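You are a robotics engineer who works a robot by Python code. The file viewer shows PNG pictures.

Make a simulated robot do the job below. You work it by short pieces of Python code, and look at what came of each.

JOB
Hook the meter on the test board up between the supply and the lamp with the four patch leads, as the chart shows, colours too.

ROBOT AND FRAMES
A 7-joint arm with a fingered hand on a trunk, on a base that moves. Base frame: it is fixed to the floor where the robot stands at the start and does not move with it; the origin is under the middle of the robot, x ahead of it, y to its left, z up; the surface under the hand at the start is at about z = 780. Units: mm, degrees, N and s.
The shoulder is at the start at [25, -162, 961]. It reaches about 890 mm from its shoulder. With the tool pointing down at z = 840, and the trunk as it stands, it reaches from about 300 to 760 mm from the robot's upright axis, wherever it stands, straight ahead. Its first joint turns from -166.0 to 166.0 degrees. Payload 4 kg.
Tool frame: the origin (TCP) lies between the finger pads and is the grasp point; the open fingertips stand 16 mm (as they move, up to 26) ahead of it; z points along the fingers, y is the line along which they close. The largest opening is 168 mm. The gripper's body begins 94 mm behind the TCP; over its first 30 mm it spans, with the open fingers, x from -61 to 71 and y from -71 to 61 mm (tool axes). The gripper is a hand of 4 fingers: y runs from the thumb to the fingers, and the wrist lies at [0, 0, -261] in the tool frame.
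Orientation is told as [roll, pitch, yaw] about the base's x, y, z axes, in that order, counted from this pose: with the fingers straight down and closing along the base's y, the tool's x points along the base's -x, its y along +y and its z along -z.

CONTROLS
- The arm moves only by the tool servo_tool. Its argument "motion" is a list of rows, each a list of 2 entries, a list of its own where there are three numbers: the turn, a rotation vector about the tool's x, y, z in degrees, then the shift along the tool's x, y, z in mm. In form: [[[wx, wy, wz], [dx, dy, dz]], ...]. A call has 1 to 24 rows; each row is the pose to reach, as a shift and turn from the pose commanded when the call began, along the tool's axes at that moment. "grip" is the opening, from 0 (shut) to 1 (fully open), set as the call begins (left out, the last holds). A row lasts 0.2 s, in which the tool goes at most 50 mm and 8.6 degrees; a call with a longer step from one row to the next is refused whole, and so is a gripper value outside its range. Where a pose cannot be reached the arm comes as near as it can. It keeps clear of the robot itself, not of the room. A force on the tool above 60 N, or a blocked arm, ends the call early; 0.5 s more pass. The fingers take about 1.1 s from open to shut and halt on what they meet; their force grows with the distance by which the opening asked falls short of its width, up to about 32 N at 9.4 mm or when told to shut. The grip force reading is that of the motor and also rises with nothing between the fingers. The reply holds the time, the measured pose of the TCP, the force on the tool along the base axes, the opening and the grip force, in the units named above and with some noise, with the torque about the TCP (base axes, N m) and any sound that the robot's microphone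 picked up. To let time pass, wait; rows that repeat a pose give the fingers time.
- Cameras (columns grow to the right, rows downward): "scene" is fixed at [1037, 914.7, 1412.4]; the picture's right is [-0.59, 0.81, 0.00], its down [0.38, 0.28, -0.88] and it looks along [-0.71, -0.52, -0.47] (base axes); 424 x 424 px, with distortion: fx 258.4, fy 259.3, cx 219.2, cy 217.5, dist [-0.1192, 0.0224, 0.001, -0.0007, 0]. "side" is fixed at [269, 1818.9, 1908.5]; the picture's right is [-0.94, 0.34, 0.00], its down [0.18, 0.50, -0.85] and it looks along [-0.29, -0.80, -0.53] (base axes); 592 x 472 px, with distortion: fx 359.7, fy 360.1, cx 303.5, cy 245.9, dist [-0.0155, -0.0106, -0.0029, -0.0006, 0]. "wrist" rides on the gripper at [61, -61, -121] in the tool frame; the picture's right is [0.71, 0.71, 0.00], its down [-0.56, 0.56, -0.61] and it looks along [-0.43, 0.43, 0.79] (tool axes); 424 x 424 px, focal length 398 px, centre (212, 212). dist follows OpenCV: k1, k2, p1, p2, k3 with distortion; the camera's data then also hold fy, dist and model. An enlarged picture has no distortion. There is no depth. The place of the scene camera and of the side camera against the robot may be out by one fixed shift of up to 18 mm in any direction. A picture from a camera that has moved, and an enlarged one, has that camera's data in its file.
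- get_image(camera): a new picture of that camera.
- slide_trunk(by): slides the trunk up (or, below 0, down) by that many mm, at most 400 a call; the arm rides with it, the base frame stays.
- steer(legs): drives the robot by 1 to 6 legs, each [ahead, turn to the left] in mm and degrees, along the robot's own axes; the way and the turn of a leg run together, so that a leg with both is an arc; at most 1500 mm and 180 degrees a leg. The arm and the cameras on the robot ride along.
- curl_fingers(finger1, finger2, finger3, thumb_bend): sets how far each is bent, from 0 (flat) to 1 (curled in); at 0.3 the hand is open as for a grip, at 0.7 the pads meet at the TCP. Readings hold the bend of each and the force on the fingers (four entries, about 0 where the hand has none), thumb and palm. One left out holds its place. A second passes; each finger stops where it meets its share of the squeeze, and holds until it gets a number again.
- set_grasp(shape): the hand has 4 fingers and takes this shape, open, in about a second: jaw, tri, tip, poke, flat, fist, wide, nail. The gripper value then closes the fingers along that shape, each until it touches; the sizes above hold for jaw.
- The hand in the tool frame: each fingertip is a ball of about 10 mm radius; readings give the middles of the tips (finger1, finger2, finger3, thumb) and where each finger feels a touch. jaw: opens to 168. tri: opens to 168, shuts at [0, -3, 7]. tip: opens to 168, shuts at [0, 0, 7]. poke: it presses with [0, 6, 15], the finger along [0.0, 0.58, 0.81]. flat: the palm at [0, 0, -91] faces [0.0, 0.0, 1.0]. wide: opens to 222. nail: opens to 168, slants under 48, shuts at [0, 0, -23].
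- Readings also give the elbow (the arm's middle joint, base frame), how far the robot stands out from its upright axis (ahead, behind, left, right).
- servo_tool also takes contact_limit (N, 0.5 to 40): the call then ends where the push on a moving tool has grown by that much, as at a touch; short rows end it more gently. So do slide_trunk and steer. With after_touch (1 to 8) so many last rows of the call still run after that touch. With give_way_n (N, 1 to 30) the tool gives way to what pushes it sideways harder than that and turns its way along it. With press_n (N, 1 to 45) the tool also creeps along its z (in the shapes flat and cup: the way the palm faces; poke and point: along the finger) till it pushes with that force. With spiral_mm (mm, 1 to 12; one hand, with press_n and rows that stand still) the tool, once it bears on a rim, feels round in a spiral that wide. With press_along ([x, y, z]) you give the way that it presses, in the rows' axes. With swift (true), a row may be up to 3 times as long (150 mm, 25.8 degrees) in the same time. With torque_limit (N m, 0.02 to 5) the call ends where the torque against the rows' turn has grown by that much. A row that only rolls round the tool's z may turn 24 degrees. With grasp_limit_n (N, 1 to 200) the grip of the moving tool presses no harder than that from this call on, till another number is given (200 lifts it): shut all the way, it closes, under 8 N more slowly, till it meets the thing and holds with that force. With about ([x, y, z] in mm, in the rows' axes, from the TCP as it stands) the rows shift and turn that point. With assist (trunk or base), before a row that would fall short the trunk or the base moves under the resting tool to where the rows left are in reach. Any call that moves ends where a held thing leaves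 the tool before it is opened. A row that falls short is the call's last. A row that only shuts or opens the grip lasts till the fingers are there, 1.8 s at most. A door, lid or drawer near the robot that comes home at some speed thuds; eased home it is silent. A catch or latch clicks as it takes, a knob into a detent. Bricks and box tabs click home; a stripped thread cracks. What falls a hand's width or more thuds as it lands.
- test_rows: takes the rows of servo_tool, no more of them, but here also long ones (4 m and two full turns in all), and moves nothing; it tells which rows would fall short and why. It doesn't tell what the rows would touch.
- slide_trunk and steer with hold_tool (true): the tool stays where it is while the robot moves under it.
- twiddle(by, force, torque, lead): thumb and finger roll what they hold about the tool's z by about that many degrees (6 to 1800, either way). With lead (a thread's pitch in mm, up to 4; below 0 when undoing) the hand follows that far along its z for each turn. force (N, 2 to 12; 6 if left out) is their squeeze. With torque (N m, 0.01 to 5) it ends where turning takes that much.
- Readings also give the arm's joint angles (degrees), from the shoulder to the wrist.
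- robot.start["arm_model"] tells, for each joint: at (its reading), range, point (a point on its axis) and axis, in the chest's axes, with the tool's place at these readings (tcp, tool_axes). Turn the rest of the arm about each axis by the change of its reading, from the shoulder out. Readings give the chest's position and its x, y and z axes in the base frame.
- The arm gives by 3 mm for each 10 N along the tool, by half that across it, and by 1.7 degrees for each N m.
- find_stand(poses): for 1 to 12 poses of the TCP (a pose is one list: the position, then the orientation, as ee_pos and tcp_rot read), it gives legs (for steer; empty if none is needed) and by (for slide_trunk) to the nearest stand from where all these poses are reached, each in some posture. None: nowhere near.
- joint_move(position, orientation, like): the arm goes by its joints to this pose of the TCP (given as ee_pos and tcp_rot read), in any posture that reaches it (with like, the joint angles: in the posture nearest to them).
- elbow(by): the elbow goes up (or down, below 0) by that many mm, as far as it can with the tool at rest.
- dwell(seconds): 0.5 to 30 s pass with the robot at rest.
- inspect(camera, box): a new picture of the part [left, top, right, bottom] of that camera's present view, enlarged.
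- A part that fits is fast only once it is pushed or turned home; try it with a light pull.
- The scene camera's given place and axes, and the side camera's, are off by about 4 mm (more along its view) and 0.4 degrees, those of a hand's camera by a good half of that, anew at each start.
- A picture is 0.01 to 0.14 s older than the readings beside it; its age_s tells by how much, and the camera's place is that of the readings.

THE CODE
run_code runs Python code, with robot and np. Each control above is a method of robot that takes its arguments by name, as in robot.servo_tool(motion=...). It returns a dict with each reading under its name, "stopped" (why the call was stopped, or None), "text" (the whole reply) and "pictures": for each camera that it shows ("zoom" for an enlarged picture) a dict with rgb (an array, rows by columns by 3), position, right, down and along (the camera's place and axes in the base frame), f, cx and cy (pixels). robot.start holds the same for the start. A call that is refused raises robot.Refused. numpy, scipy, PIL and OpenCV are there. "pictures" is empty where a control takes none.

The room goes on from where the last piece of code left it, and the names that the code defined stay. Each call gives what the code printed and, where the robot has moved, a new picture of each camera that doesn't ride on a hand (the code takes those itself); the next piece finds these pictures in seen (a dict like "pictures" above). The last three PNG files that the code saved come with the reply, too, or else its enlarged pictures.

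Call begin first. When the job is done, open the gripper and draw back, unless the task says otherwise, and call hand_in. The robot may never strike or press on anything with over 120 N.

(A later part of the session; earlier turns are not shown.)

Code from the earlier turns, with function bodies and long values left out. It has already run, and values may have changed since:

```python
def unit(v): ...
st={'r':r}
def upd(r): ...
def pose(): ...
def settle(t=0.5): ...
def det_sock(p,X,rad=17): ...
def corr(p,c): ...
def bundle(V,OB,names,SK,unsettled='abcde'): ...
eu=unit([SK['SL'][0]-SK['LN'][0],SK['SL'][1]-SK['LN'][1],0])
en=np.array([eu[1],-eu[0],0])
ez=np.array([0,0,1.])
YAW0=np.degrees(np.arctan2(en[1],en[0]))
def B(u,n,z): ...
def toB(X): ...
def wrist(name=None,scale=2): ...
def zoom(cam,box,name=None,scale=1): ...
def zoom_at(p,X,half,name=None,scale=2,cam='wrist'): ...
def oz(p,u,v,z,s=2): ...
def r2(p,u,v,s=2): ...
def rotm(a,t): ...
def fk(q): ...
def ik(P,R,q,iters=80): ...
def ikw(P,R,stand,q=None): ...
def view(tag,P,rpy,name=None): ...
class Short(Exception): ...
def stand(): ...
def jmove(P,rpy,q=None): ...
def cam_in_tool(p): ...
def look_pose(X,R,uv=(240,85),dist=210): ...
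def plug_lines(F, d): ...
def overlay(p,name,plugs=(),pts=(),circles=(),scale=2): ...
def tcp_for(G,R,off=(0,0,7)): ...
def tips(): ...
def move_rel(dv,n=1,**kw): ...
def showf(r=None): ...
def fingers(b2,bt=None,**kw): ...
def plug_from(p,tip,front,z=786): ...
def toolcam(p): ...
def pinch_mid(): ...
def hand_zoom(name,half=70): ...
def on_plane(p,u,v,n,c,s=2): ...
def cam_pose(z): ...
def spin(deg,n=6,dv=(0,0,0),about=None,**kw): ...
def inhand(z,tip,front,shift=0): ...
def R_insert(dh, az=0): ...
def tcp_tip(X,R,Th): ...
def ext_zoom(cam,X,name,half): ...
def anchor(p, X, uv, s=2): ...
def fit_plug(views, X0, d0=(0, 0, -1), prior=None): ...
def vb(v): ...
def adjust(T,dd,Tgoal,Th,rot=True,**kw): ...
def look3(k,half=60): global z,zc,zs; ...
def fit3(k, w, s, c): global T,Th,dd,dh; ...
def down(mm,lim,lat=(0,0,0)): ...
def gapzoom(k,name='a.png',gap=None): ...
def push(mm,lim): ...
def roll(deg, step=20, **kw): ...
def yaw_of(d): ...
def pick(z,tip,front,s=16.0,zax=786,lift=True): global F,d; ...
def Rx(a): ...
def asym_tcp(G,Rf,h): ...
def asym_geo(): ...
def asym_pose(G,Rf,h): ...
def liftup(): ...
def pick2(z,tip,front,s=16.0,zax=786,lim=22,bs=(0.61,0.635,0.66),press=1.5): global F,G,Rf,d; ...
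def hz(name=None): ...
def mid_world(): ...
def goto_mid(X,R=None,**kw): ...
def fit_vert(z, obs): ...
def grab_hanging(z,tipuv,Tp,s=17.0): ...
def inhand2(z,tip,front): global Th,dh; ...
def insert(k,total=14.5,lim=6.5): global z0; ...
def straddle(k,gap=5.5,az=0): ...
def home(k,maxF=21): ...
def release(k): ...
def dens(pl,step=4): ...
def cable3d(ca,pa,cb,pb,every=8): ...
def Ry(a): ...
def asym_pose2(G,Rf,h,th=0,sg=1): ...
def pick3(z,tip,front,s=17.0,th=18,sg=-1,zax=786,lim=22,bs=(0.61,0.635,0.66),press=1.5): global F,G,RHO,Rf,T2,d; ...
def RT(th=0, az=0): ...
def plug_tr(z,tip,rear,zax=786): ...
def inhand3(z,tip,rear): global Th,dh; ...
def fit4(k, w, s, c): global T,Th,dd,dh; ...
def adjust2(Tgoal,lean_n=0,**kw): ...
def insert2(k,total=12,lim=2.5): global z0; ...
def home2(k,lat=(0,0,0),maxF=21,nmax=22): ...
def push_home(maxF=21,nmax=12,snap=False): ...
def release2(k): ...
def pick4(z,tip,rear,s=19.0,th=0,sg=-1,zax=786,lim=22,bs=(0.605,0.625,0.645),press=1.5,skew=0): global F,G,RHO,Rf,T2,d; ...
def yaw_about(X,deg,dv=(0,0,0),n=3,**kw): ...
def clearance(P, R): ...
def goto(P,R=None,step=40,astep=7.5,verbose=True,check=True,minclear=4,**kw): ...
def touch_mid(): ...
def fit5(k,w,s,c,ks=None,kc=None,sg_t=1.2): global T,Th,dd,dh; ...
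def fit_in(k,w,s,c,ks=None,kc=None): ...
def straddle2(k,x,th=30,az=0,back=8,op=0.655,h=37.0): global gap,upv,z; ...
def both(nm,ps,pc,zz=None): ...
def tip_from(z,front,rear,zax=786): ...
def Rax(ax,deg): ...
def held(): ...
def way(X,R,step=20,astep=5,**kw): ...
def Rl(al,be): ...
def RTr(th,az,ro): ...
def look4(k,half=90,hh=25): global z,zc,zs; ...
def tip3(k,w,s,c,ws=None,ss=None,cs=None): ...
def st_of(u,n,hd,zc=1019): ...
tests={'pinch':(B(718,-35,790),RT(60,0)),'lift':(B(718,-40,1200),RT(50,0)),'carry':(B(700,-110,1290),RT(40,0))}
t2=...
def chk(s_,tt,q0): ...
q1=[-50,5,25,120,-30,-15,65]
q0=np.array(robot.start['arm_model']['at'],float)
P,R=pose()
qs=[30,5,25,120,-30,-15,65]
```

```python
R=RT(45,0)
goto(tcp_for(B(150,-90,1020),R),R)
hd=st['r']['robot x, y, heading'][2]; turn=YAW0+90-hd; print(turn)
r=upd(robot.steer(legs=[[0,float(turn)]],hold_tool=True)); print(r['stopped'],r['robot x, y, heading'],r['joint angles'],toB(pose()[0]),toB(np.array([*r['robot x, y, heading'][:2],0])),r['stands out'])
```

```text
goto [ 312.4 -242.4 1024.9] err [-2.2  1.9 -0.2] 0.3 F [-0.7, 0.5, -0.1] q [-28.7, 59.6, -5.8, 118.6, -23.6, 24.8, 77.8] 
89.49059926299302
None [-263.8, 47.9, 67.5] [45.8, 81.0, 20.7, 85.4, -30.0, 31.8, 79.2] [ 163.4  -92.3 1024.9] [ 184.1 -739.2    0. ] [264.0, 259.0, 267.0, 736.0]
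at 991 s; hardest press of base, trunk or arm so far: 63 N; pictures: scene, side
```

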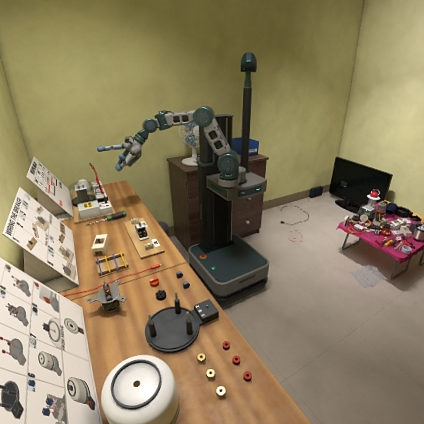

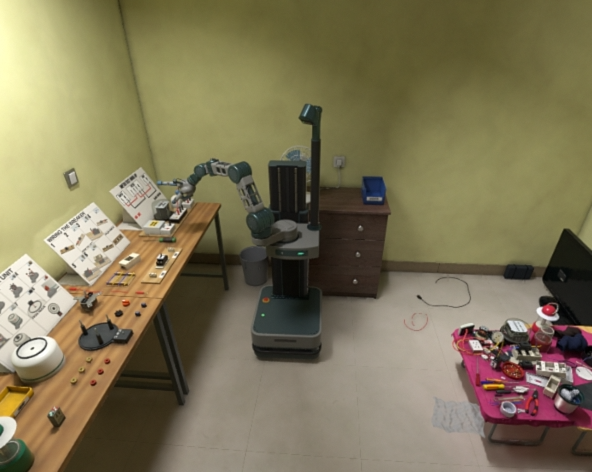

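```python
r=upd(robot.steer(legs=[[520,0]])); print(r['stopped'],r['robot x, y, heading'],r['joint angles'],toB(pose()[0]),toB(np.array([*r['robot x, y, heading'][:2],0])))
fingers(0.63)
Rg=RT(65,0); Xc=B(717,-35,790)
goto(tcp_for(Xc+[0,0,130],Rg),Rg); goto(tcp_for(Xc+[0,0,60]-15*en,Rg),Rg,15,5,contact_limit=3); settle(); showf()
p=wrist('b.png'); z=zoom_at(p,B(718,-50,786),120); overlay(z,'a.png')
zc=ext_zoom('scene',B(718,-30,810),'c.png',35)
```

```text
None [-57.3, 532.6, 66.9] [45.8, 81.0, 20.7, 85.4, -30.0, 31.8, 79.2] [ 684.5 -100.  1024.7] [ 710.9 -745.     0. ]
F [-0.6, 0.0, -0.1] gf 0.1 bend 0.63 0.63 ff [0.0, 0.0, 0.0, 0.0, 0.1, 0.1] tips [0.6, 24.1, 7.2] [-0.1, -23.5, 6.9] z 1019.9 1019.9 touch [] 
goto [592.6 253.9 926.3] err [-2.   0.6 -0.1] 0.1 F [0.2, -0.2, 1.1] q [57.3, 52.8, 41.1, 61.9, -13.4, 52.6, 83.0] 
goto [578.8 259.9 856.3] err [2.2 0.2 0.2] 0.1 F [-0.3, -0.6, -0.5] q [52.0, 59.7, 43.9, 71.3, -11.7, 40.8, 78.4] 
F [-0.4, 0.2, 0.4] gf 0.1 bend 0.63 0.63 ff [0.1, 0.0, 0.1, 0.2, 0.0, 0.1] tips [0.6, 24.1, 7.2] [-0.1, -23.5, 6.9] z 850.1 850.1 touch []
at 1001 s; hardest press of base, trunk or arm so far: 63 N; pictures: scene, side, b.png, a.png, c.png
```

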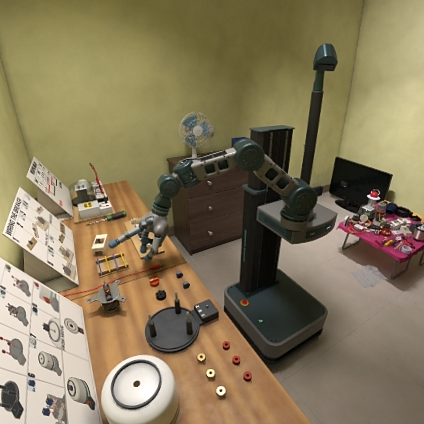

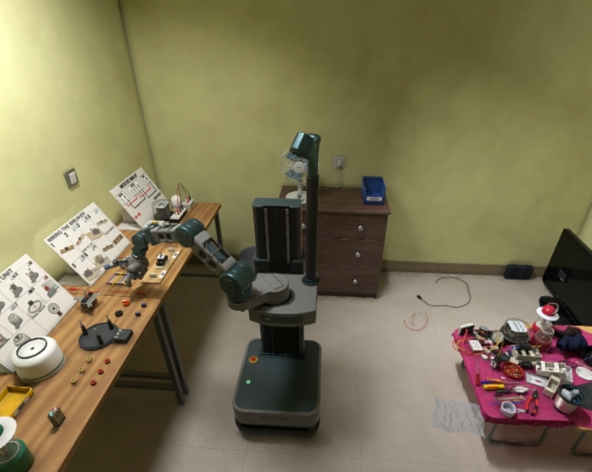

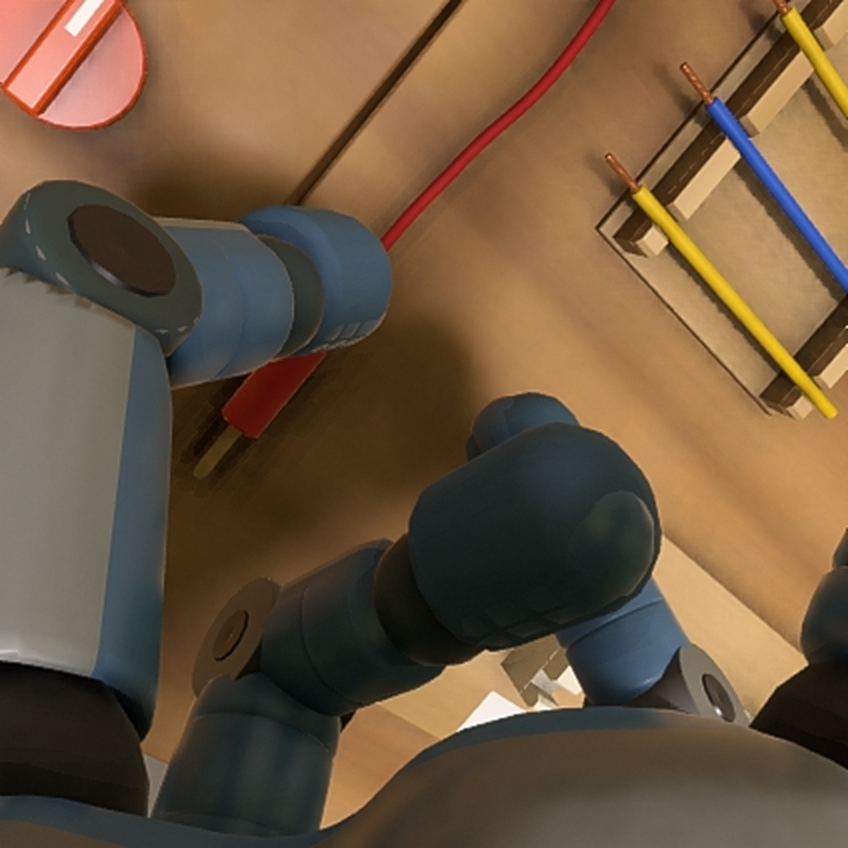

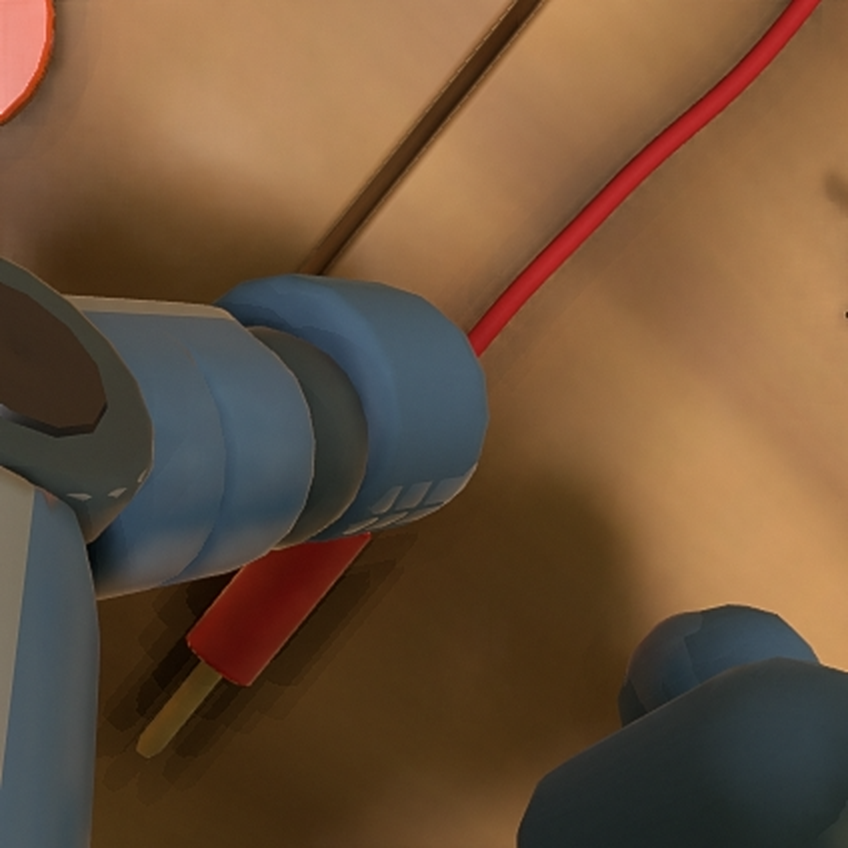

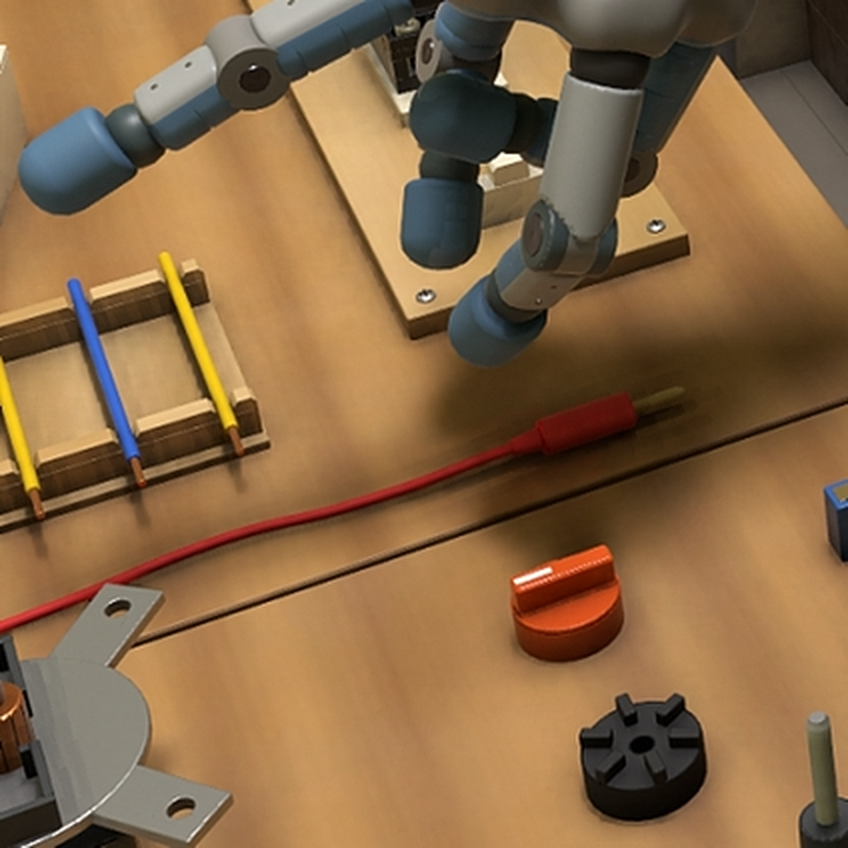

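```python
Tt=oz(z,146,750,786); Fq=oz(z,215,665,786); print(toB(Tt),toB(Fq),[toB(oz(z,*a,784)) for a in ((478,345),(540,272),(620,190))])
c1=oz(z,478,345,784.5); d=unit((Tt-c1)*[1,1,0]); Xc=Tt-d*(58+19); Xc[2]=784.5; print(toB(Xc),vb(d))
fingers(0.665)
Rg=RT(65,0)
goto(tcp_for(Xc+[0,0,20],Rg),Rg,8,5,contact_limit=3); settle()
e=Xc-mid_world(); move_rel(e*[1,1,0],1)
r=move_rel([0,0,-16],16,contact_limit=1.5); showf(); print(vb(mid_world()-Xc))
p=wrist(); z=zoom_at(p,Xc,110); overlay(z,'a.png',pts=[Xc,mid_world()])
zs=ext_zoom('side',B(718,-40,800),'b.png',20); zc=ext_zoom('scene',B(718,-40,800),'c.png',25)
```

```text
[ 719.6 -114.9  786. ] [719.7 -98.1 786. ] [array([719.1, -35.9, 784. ]), array([718.9, -21.7, 784. ]), array([717.4,  -4.8, 784. ])]
[719.3 -37.9 784.5] [ 0. -1.  0.]
F [-1.3, 0.2, 0.1] gf 0.0 bend 0.66 0.66 ff [0.1, 0.0, 0.0, 0.1, 0.0, 0.1] tips [-0.4, 17.9, 7.1] [-0.3, -17.8, 7.2] z 850.3 850.3 touch [] 
goto [590.8 257.1 810.8] err [0.7 0.9 1.1] 0.3 F [0.6, 0.1, -0.1] q [52.7, 57.6, 50.3, 69.9, -10.0, 35.5, 77.8] 
F [-0.6, 0.4, 1.3] gf 0.9 bend 0.66 0.65 ff [0.1, 0.6, 0.1, 0.1, 0.0, 0.0] tips [-0.4, 17.9, 7.1] [0.3, -17.7, 5.8] z 792.0 793.3 touch [[-5.3, 18.7, 18.3]] stopped in row 14: the force on the tool changed b
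[1.8 0.6 8.1]
at 1009 s; hardest press of base, trunk or arm so far: 63 N; pictures: scene, side, a.png, b.png, c.png
```

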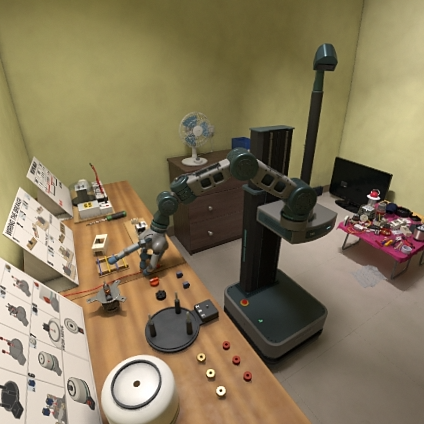

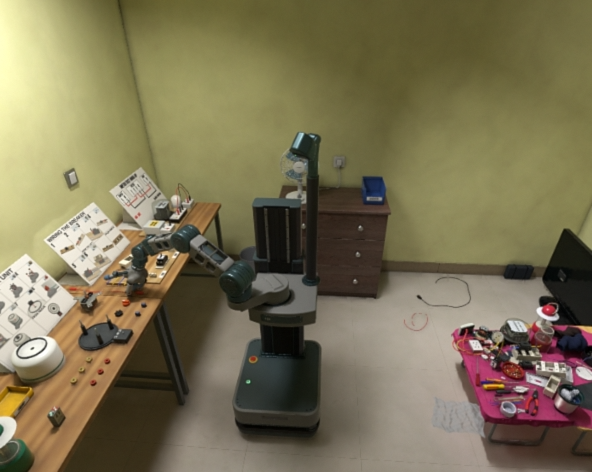

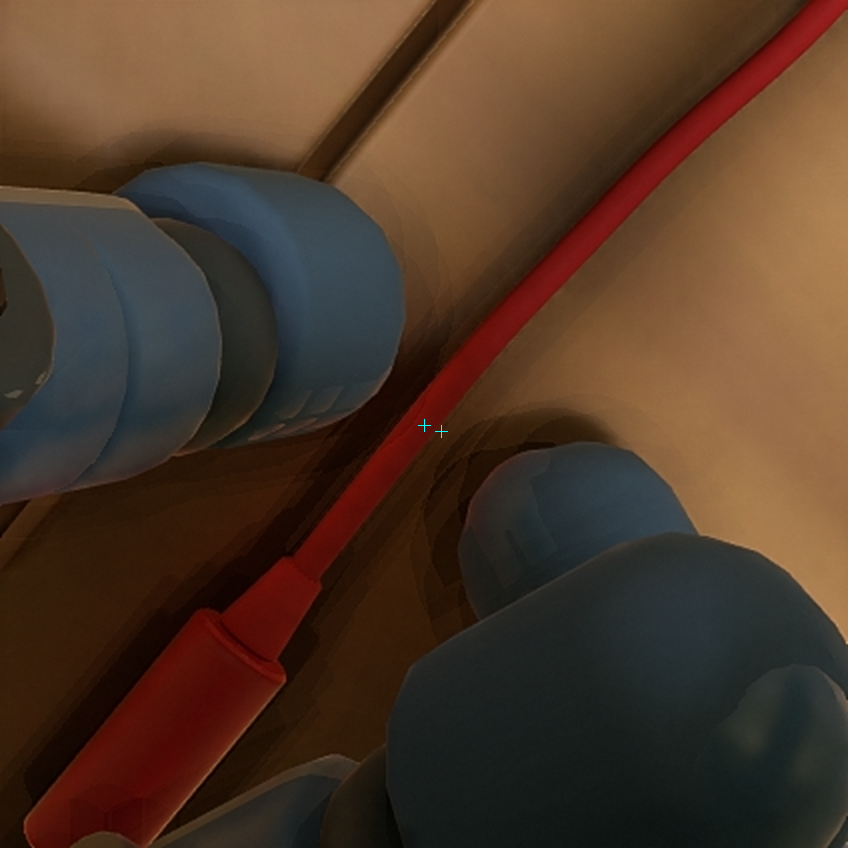

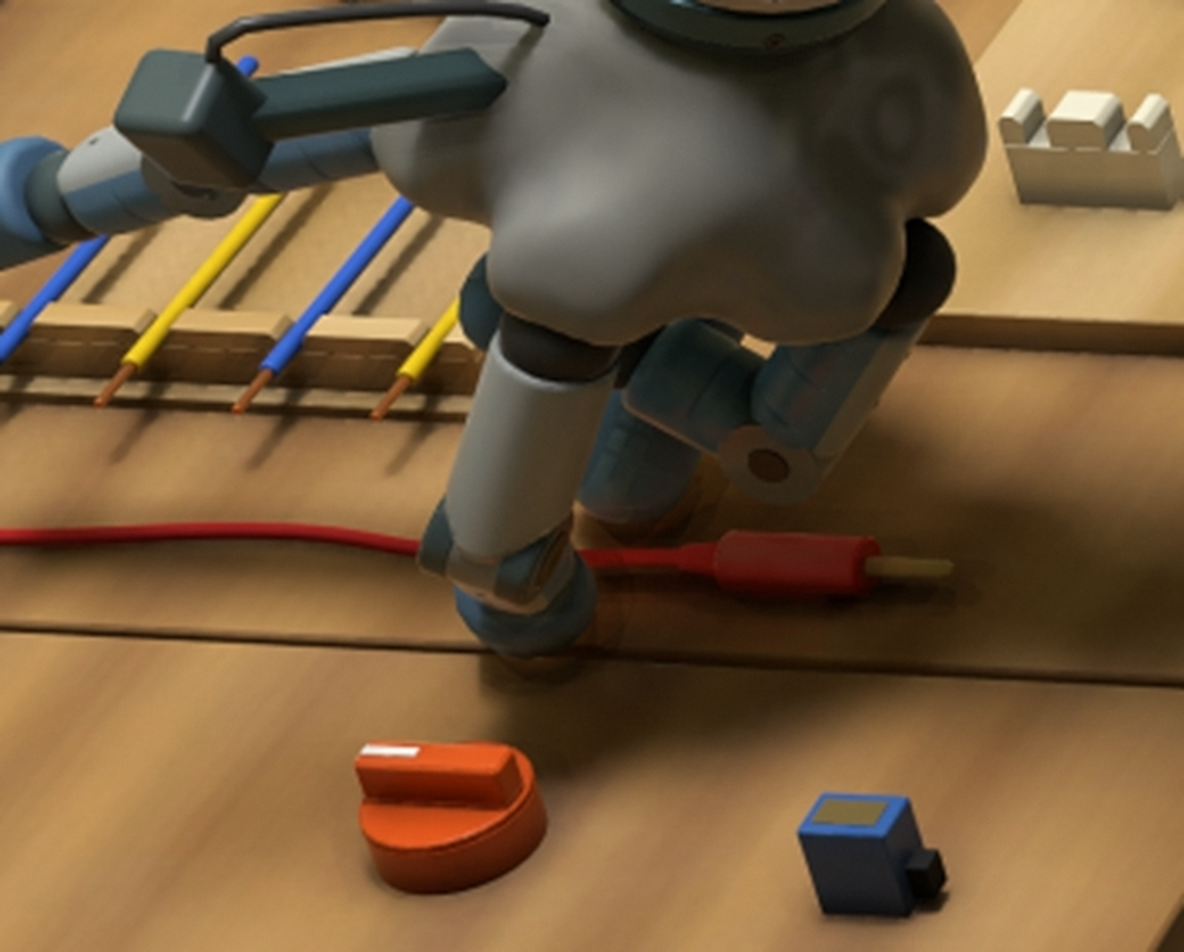

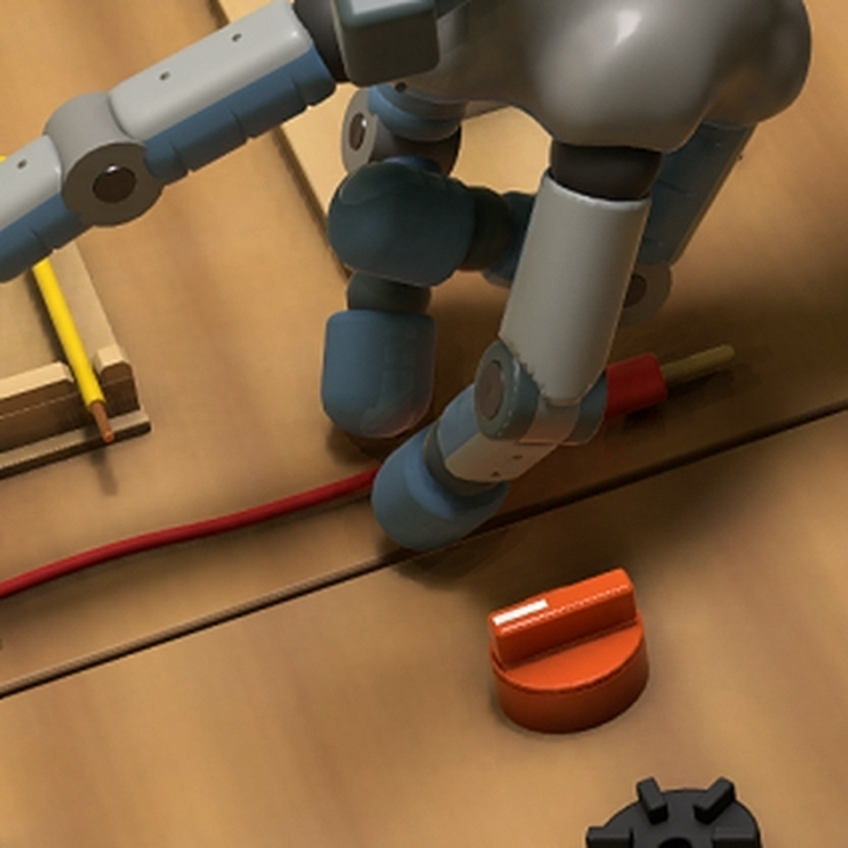

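```python
move_rel(-1.5*eu+np.array([0,0,-1.2]),2); showf()
fingers(0.70); fingers(0.725); settle(); showf()
p=wrist(); z=zoom_at(p,Xc,110); overlay(z,'a.png',pts=[Xc,mid_world()])
move_rel([0,0,14],7); settle(); showf()
zs=ext_zoom('side',B(718,-40,800),'b.png',20); zc=ext_zoom('scene',B(718,-40,800),'c.png',25)
```

```text
F [0.0, 0.6, 2.0] gf 1.3 bend 0.66 0.66 ff [0.0, 0.1, 0.0, 0.1, 2.6, 0.1] tips [0.7, 18.0, 5.6] [-0.5, -18.3, 7.1] z 793.6 791.6 touch [[-5.8, -18.3, 17.8]] 
F [0.3, -0.7, 2.8] gf 1.1 bend 0.7 0.7 ff [0.0, 1.3, 0.1, 0.0, 1.8, 0.0] tips [0.7, 8.9, 7.4] [0.5, -8.5, 6.6] z 791.0 791.6 touch [[-5.5, 8.7, 15.6], [-5.1, -7.6, 16.4]] 
F [-0.4, -1.0, 0.1] gf 0.1 bend 0.71 0.72 ff [0.0, 0.1, 0.1, 0.0, 0.0, 0.0] tips [0.3, 9.7, 5.0] [-0.1, -8.2, 4.7] z 793.5 793.6 touch [] 
F [-0.2, -0.6, 0.4] gf 0.1 bend 0.71 0.71 ff [0.1, 0.0, 0.1, 0.1, 0.0, 0.0] tips [0.3, 9.7, 5.0] [-0.3, -7.9, 6.1] z 793.5 792.2 touch [] 
F [0.9, 0.2, 0.6] gf 0.1 bend 0.71 0.71 ff [0.1, 0.0, 0.1, 0.1, 0.0, 0.1] tips [0.5, 8.5, 5.5] [-0.3, -7.9, 6.1] z 806.2 805.3 touch []
at 1014 s; hardest press of base, trunk or arm so far: 63 N; pictures: scene, side, a.png, b.png, c.png
```

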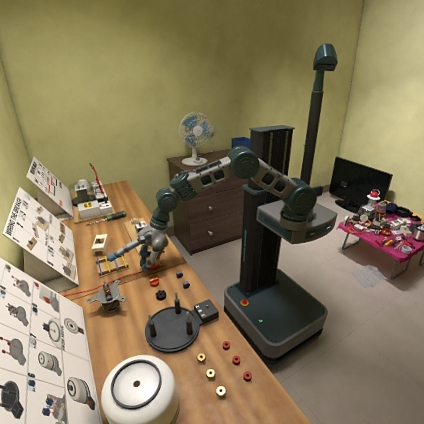

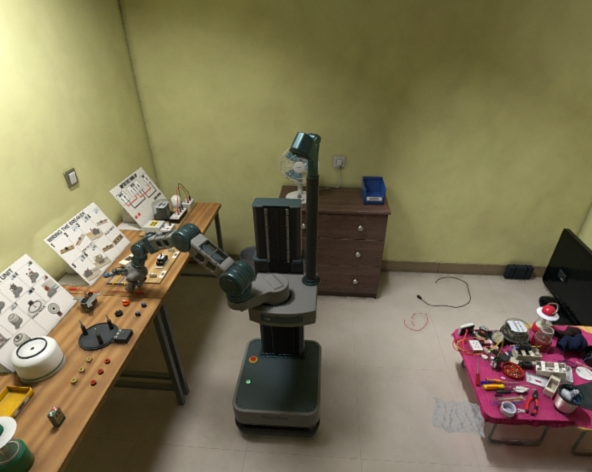

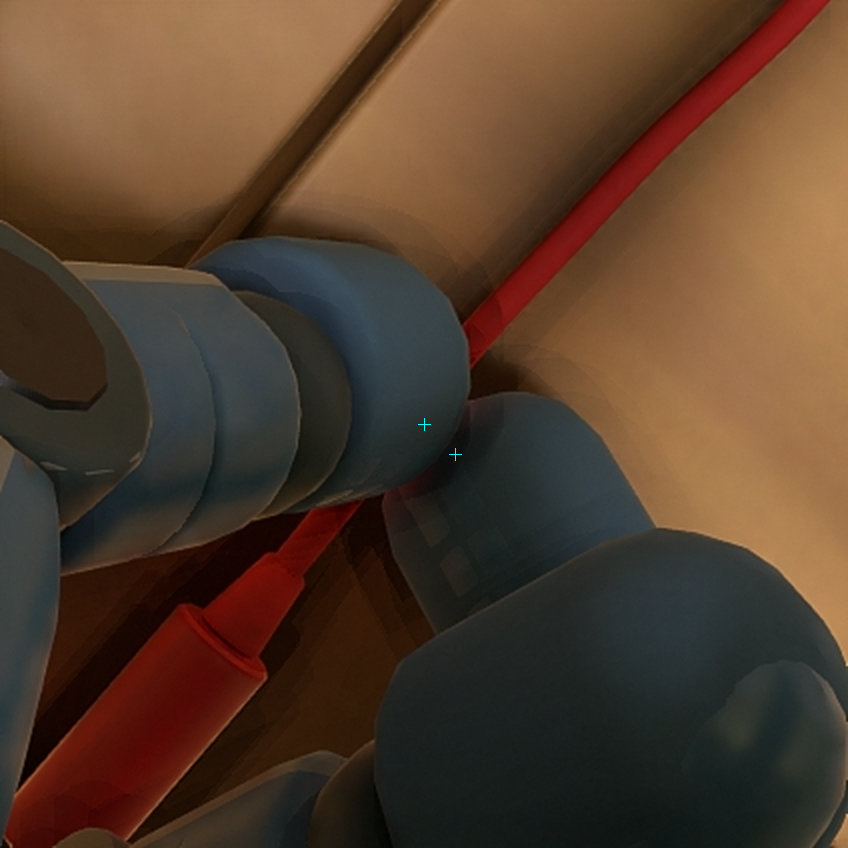

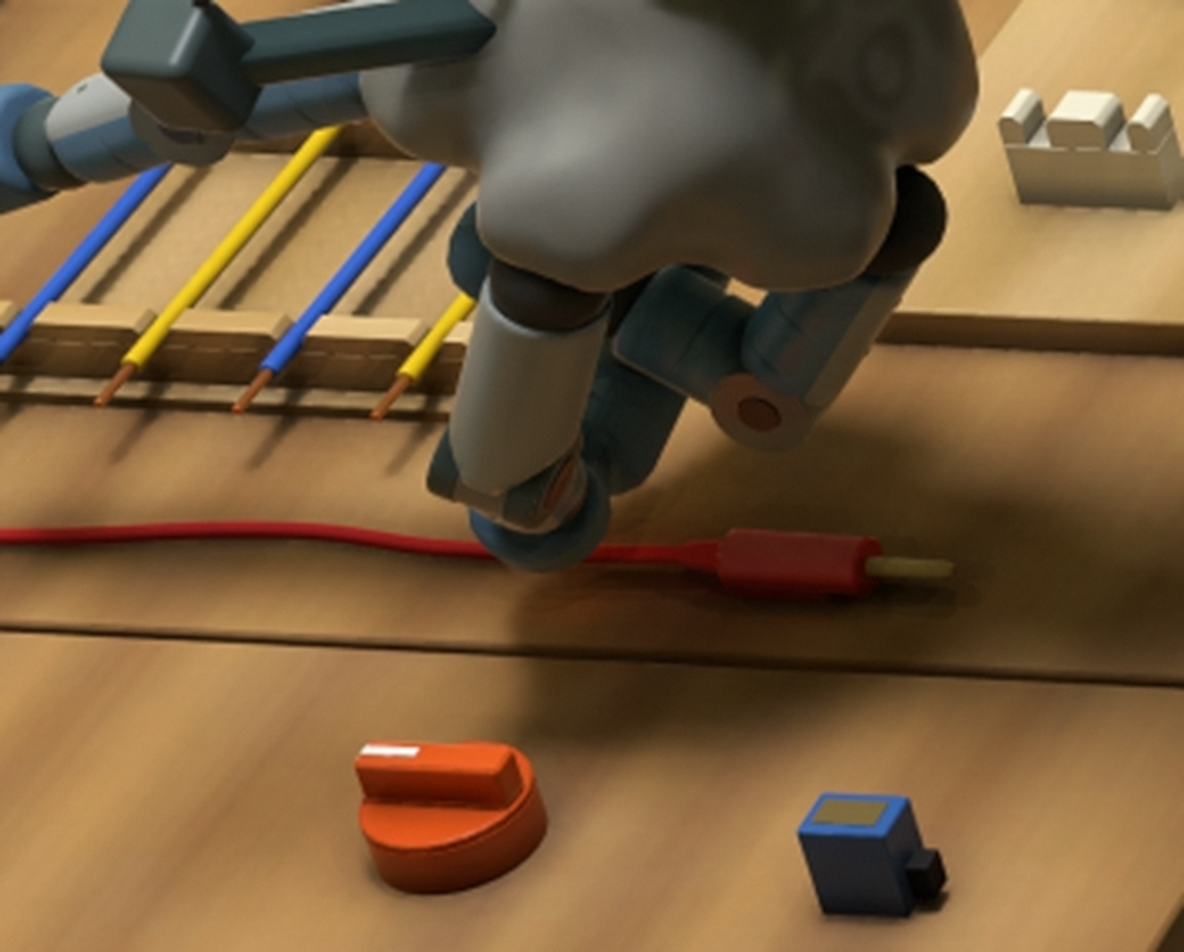

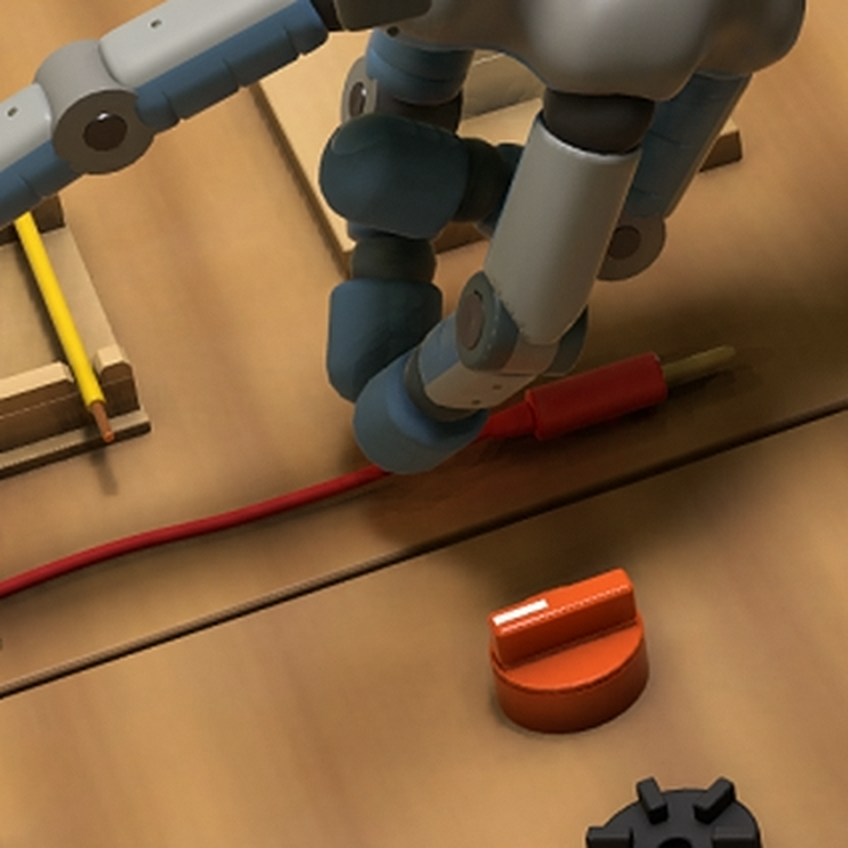

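```python
fingers(0.60)
move_rel([0,0,70],4)
Rg=RT(88,0); goto(tcp_for(B(719,-40,880),Rg),Rg)
r=upd(robot.curl_fingers(finger3=0.6)); r=upd(robot.curl_fingers(finger3=0.39)); fingers(0.655); settle()
print(st['r']['fingertips'],st['r']['bend'],[np.round(toB(t),1).tolist() for t in tips()])
p=wrist('a.png'); zs=ext_zoom('side',B(718,-60,830),'b.png',30); zc=ext_zoom('scene',B(718,-60,830),'c.png',38)
```

```text
F [0.0, 0.4, -0.5] gf 0.1 bend 0.61 0.6 ff [0.0, 0.1, 0.0, 0.0, 0.0, 0.0] tips [0.9, 29.1, 6.5] [-0.2, -30.2, 7.2] z 805.5 804.4 touch [] 
goto [591.3 256.6 887. ] err [-0.5  0.3  0.6] 0.3 F [-0.4, 0.4, -0.2] q [91.1, 5.3, 63.3, 25.1, -3.7, 89.4, 87.9] 
F [-0.6, 0.2, -1.1] gf 0.1 bend 0.65 0.65 ff [0.0, 0.0, 0.0, 0.1, 0.1, 0.0] tips [-0.3, 20.3, 8.1] [-0.7, -20.2, 6.8] z 878.6 879.8 touch [] 
[[125.9, 0.1, -15.3], [-0.3, 20.3, 8.1], [-73.6, 0.6, 6.9], [-0.7, -20.2, 6.8]] [0.0, 0.65, 0.39, 0.65] [[718.8, 85.1, 906.8], [698.6, -40.1, 878.6], [718.3, -113.4, 877.0], [739.1, -40.6, 879.8]]
at 1022 s; hardest press of base, trunk or arm so far: 63 N; pictures: scene, side, a.png, b.png, c.png
```

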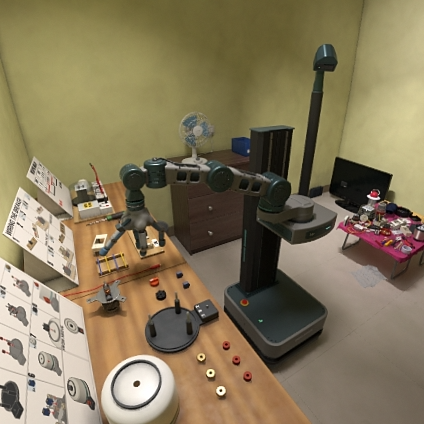

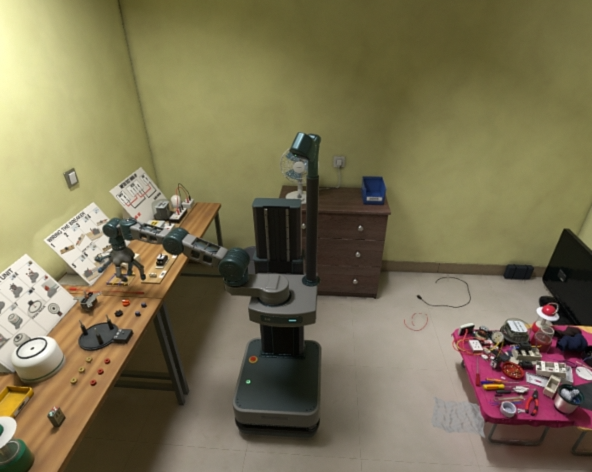

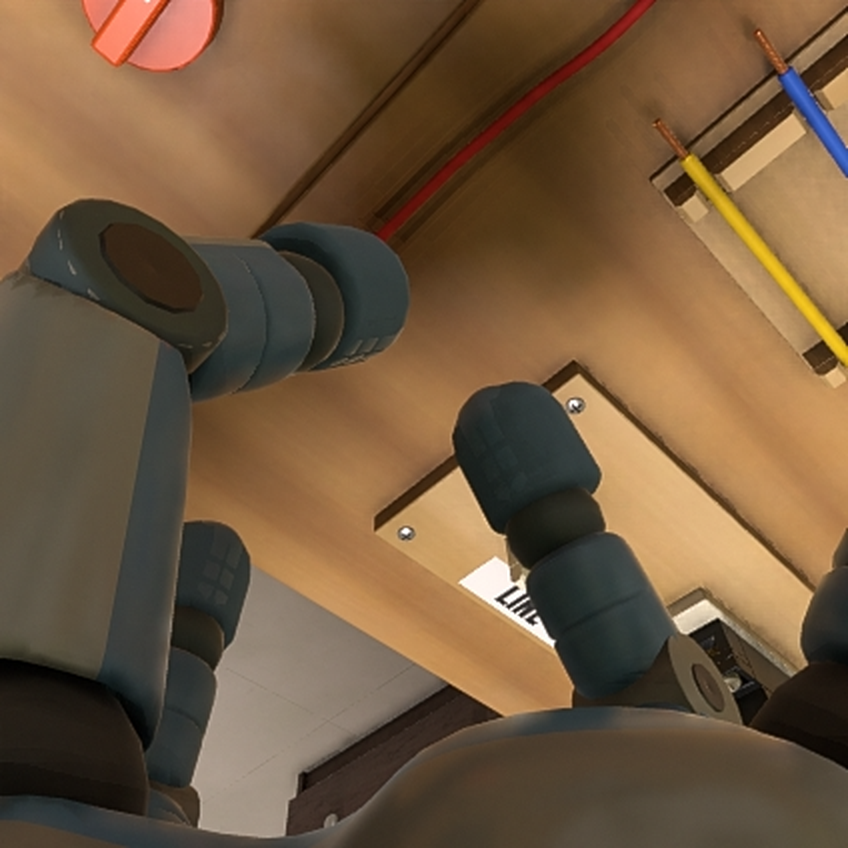

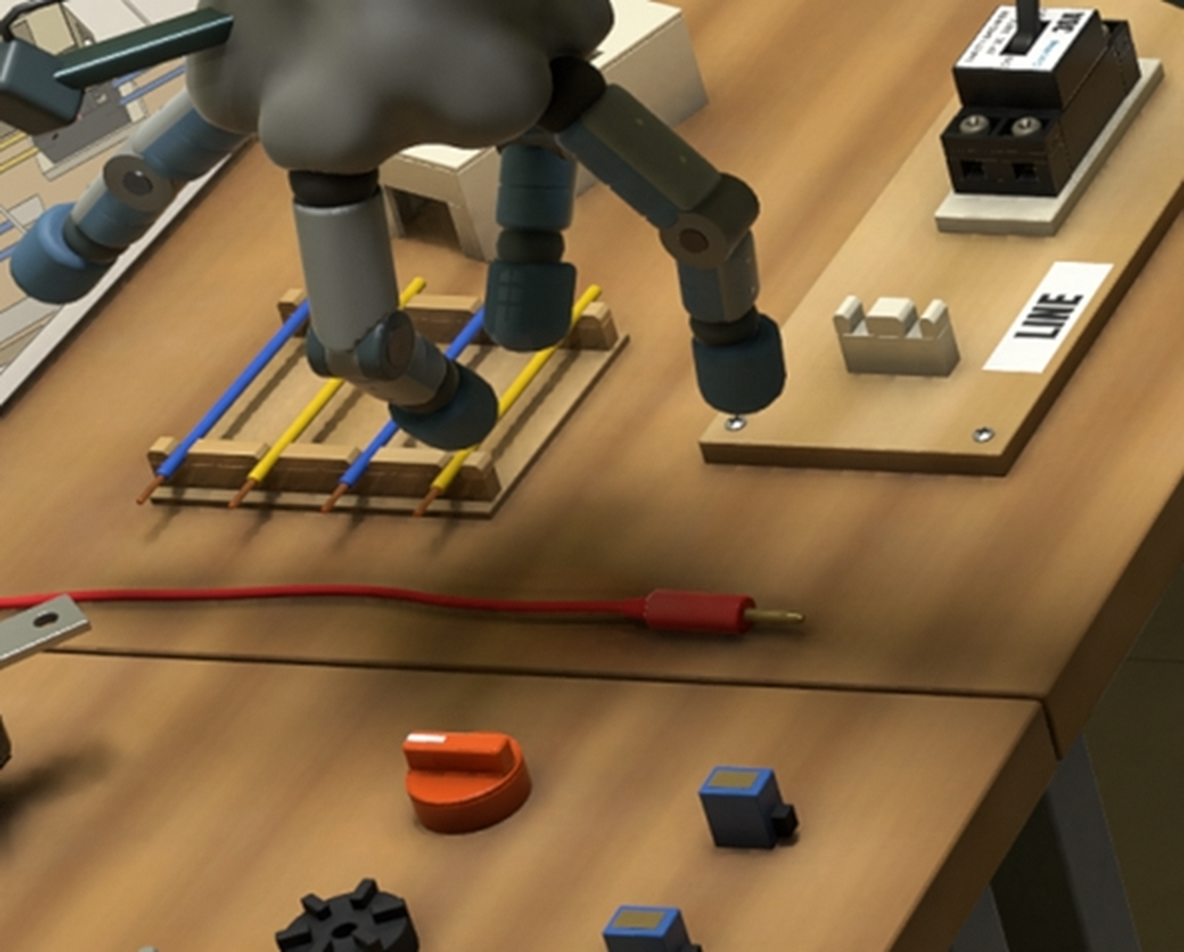

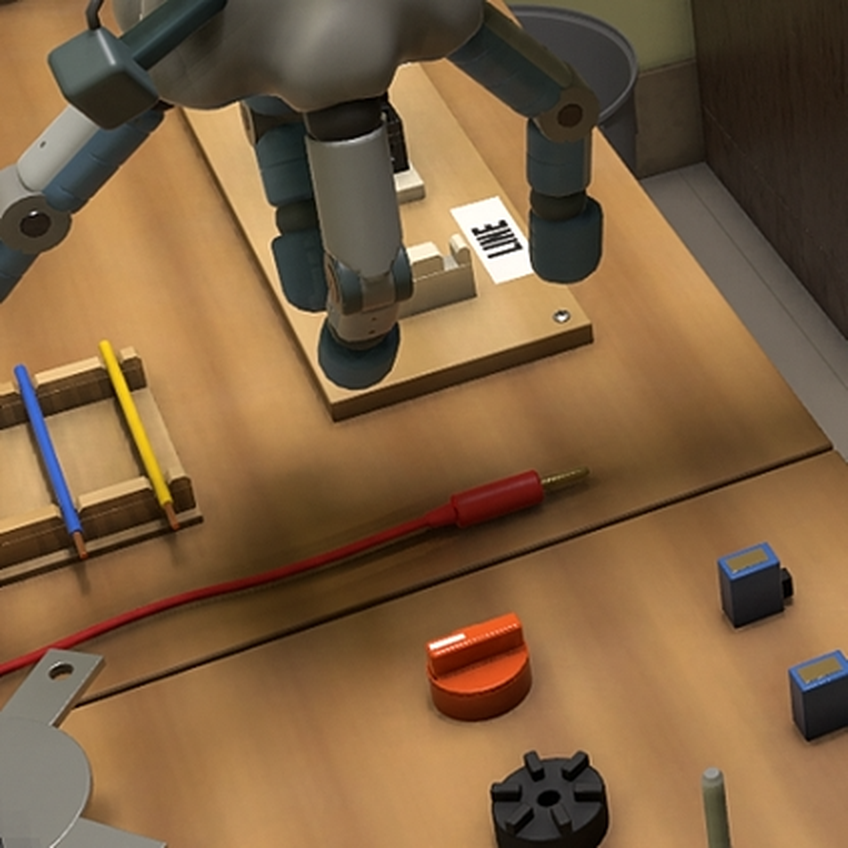

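```python
def f3(): return tips()[2]
Rg=RT(89,0)
goto(tcp_for(B(719.6,-39.5,812),Rg),Rg,15,5,contact_limit=3); settle()
e=B(719.6,-112.5,0)-f3(); move_rel(e*[1,1,0],1); settle(); print([np.round(toB(t),1).tolist() for t in tips()])
r=move_rel([0,0,-(f3()[2]-793)],18,contact_limit=1.5); showf(); print(st['r']['finger forces'],[np.round(toB(t),1).tolist() for t in tips()])
p=wrist(); z=zoom_at(p,B(719,-55,790),130); overlay(z,'a.png',pts=[mid_world()])
zs=ext_zoom('side',B(718,-70,800),'b.png',20); zc=ext_zoom('scene',B(718,-70,800),'c.png',25)
```

```text
goto [592.1 256.9 819. ] err [-0.7 -0.8 -0.2] 0.2 F [0.0, -0.2, -0.3] q [95.2, -0.6, 64.7, 36.1, -0.7, 78.4, 86.7] 
[[719.5, 86.9, 835.8], [699.6, -38.9, 810.4], [719.4, -112.2, 810.4], [740.1, -39.3, 811.7]]
F [-0.4, 0.3, 0.2] gf 0.0 bend 0.65 0.65 ff [0.0, 0.0, 0.2, 0.0, 0.0, 0.1] tips [-0.3, 20.3, 8.1] [-0.7, -20.2, 6.8] z 793.7 795.0 touch [] 
[0.0, 0.0, 0.2, 0.0, 0.0, 0.1] [[718.8, 85.6, 819.1], [698.9, -40.3, 793.7], [718.8, -114.9, 794.4], [739.4, -40.6, 795.0]]
at 1031 s; hardest press of base, trunk or arm so far: 63 N; pictures: scene, side, a.png, b.png, c.png
```

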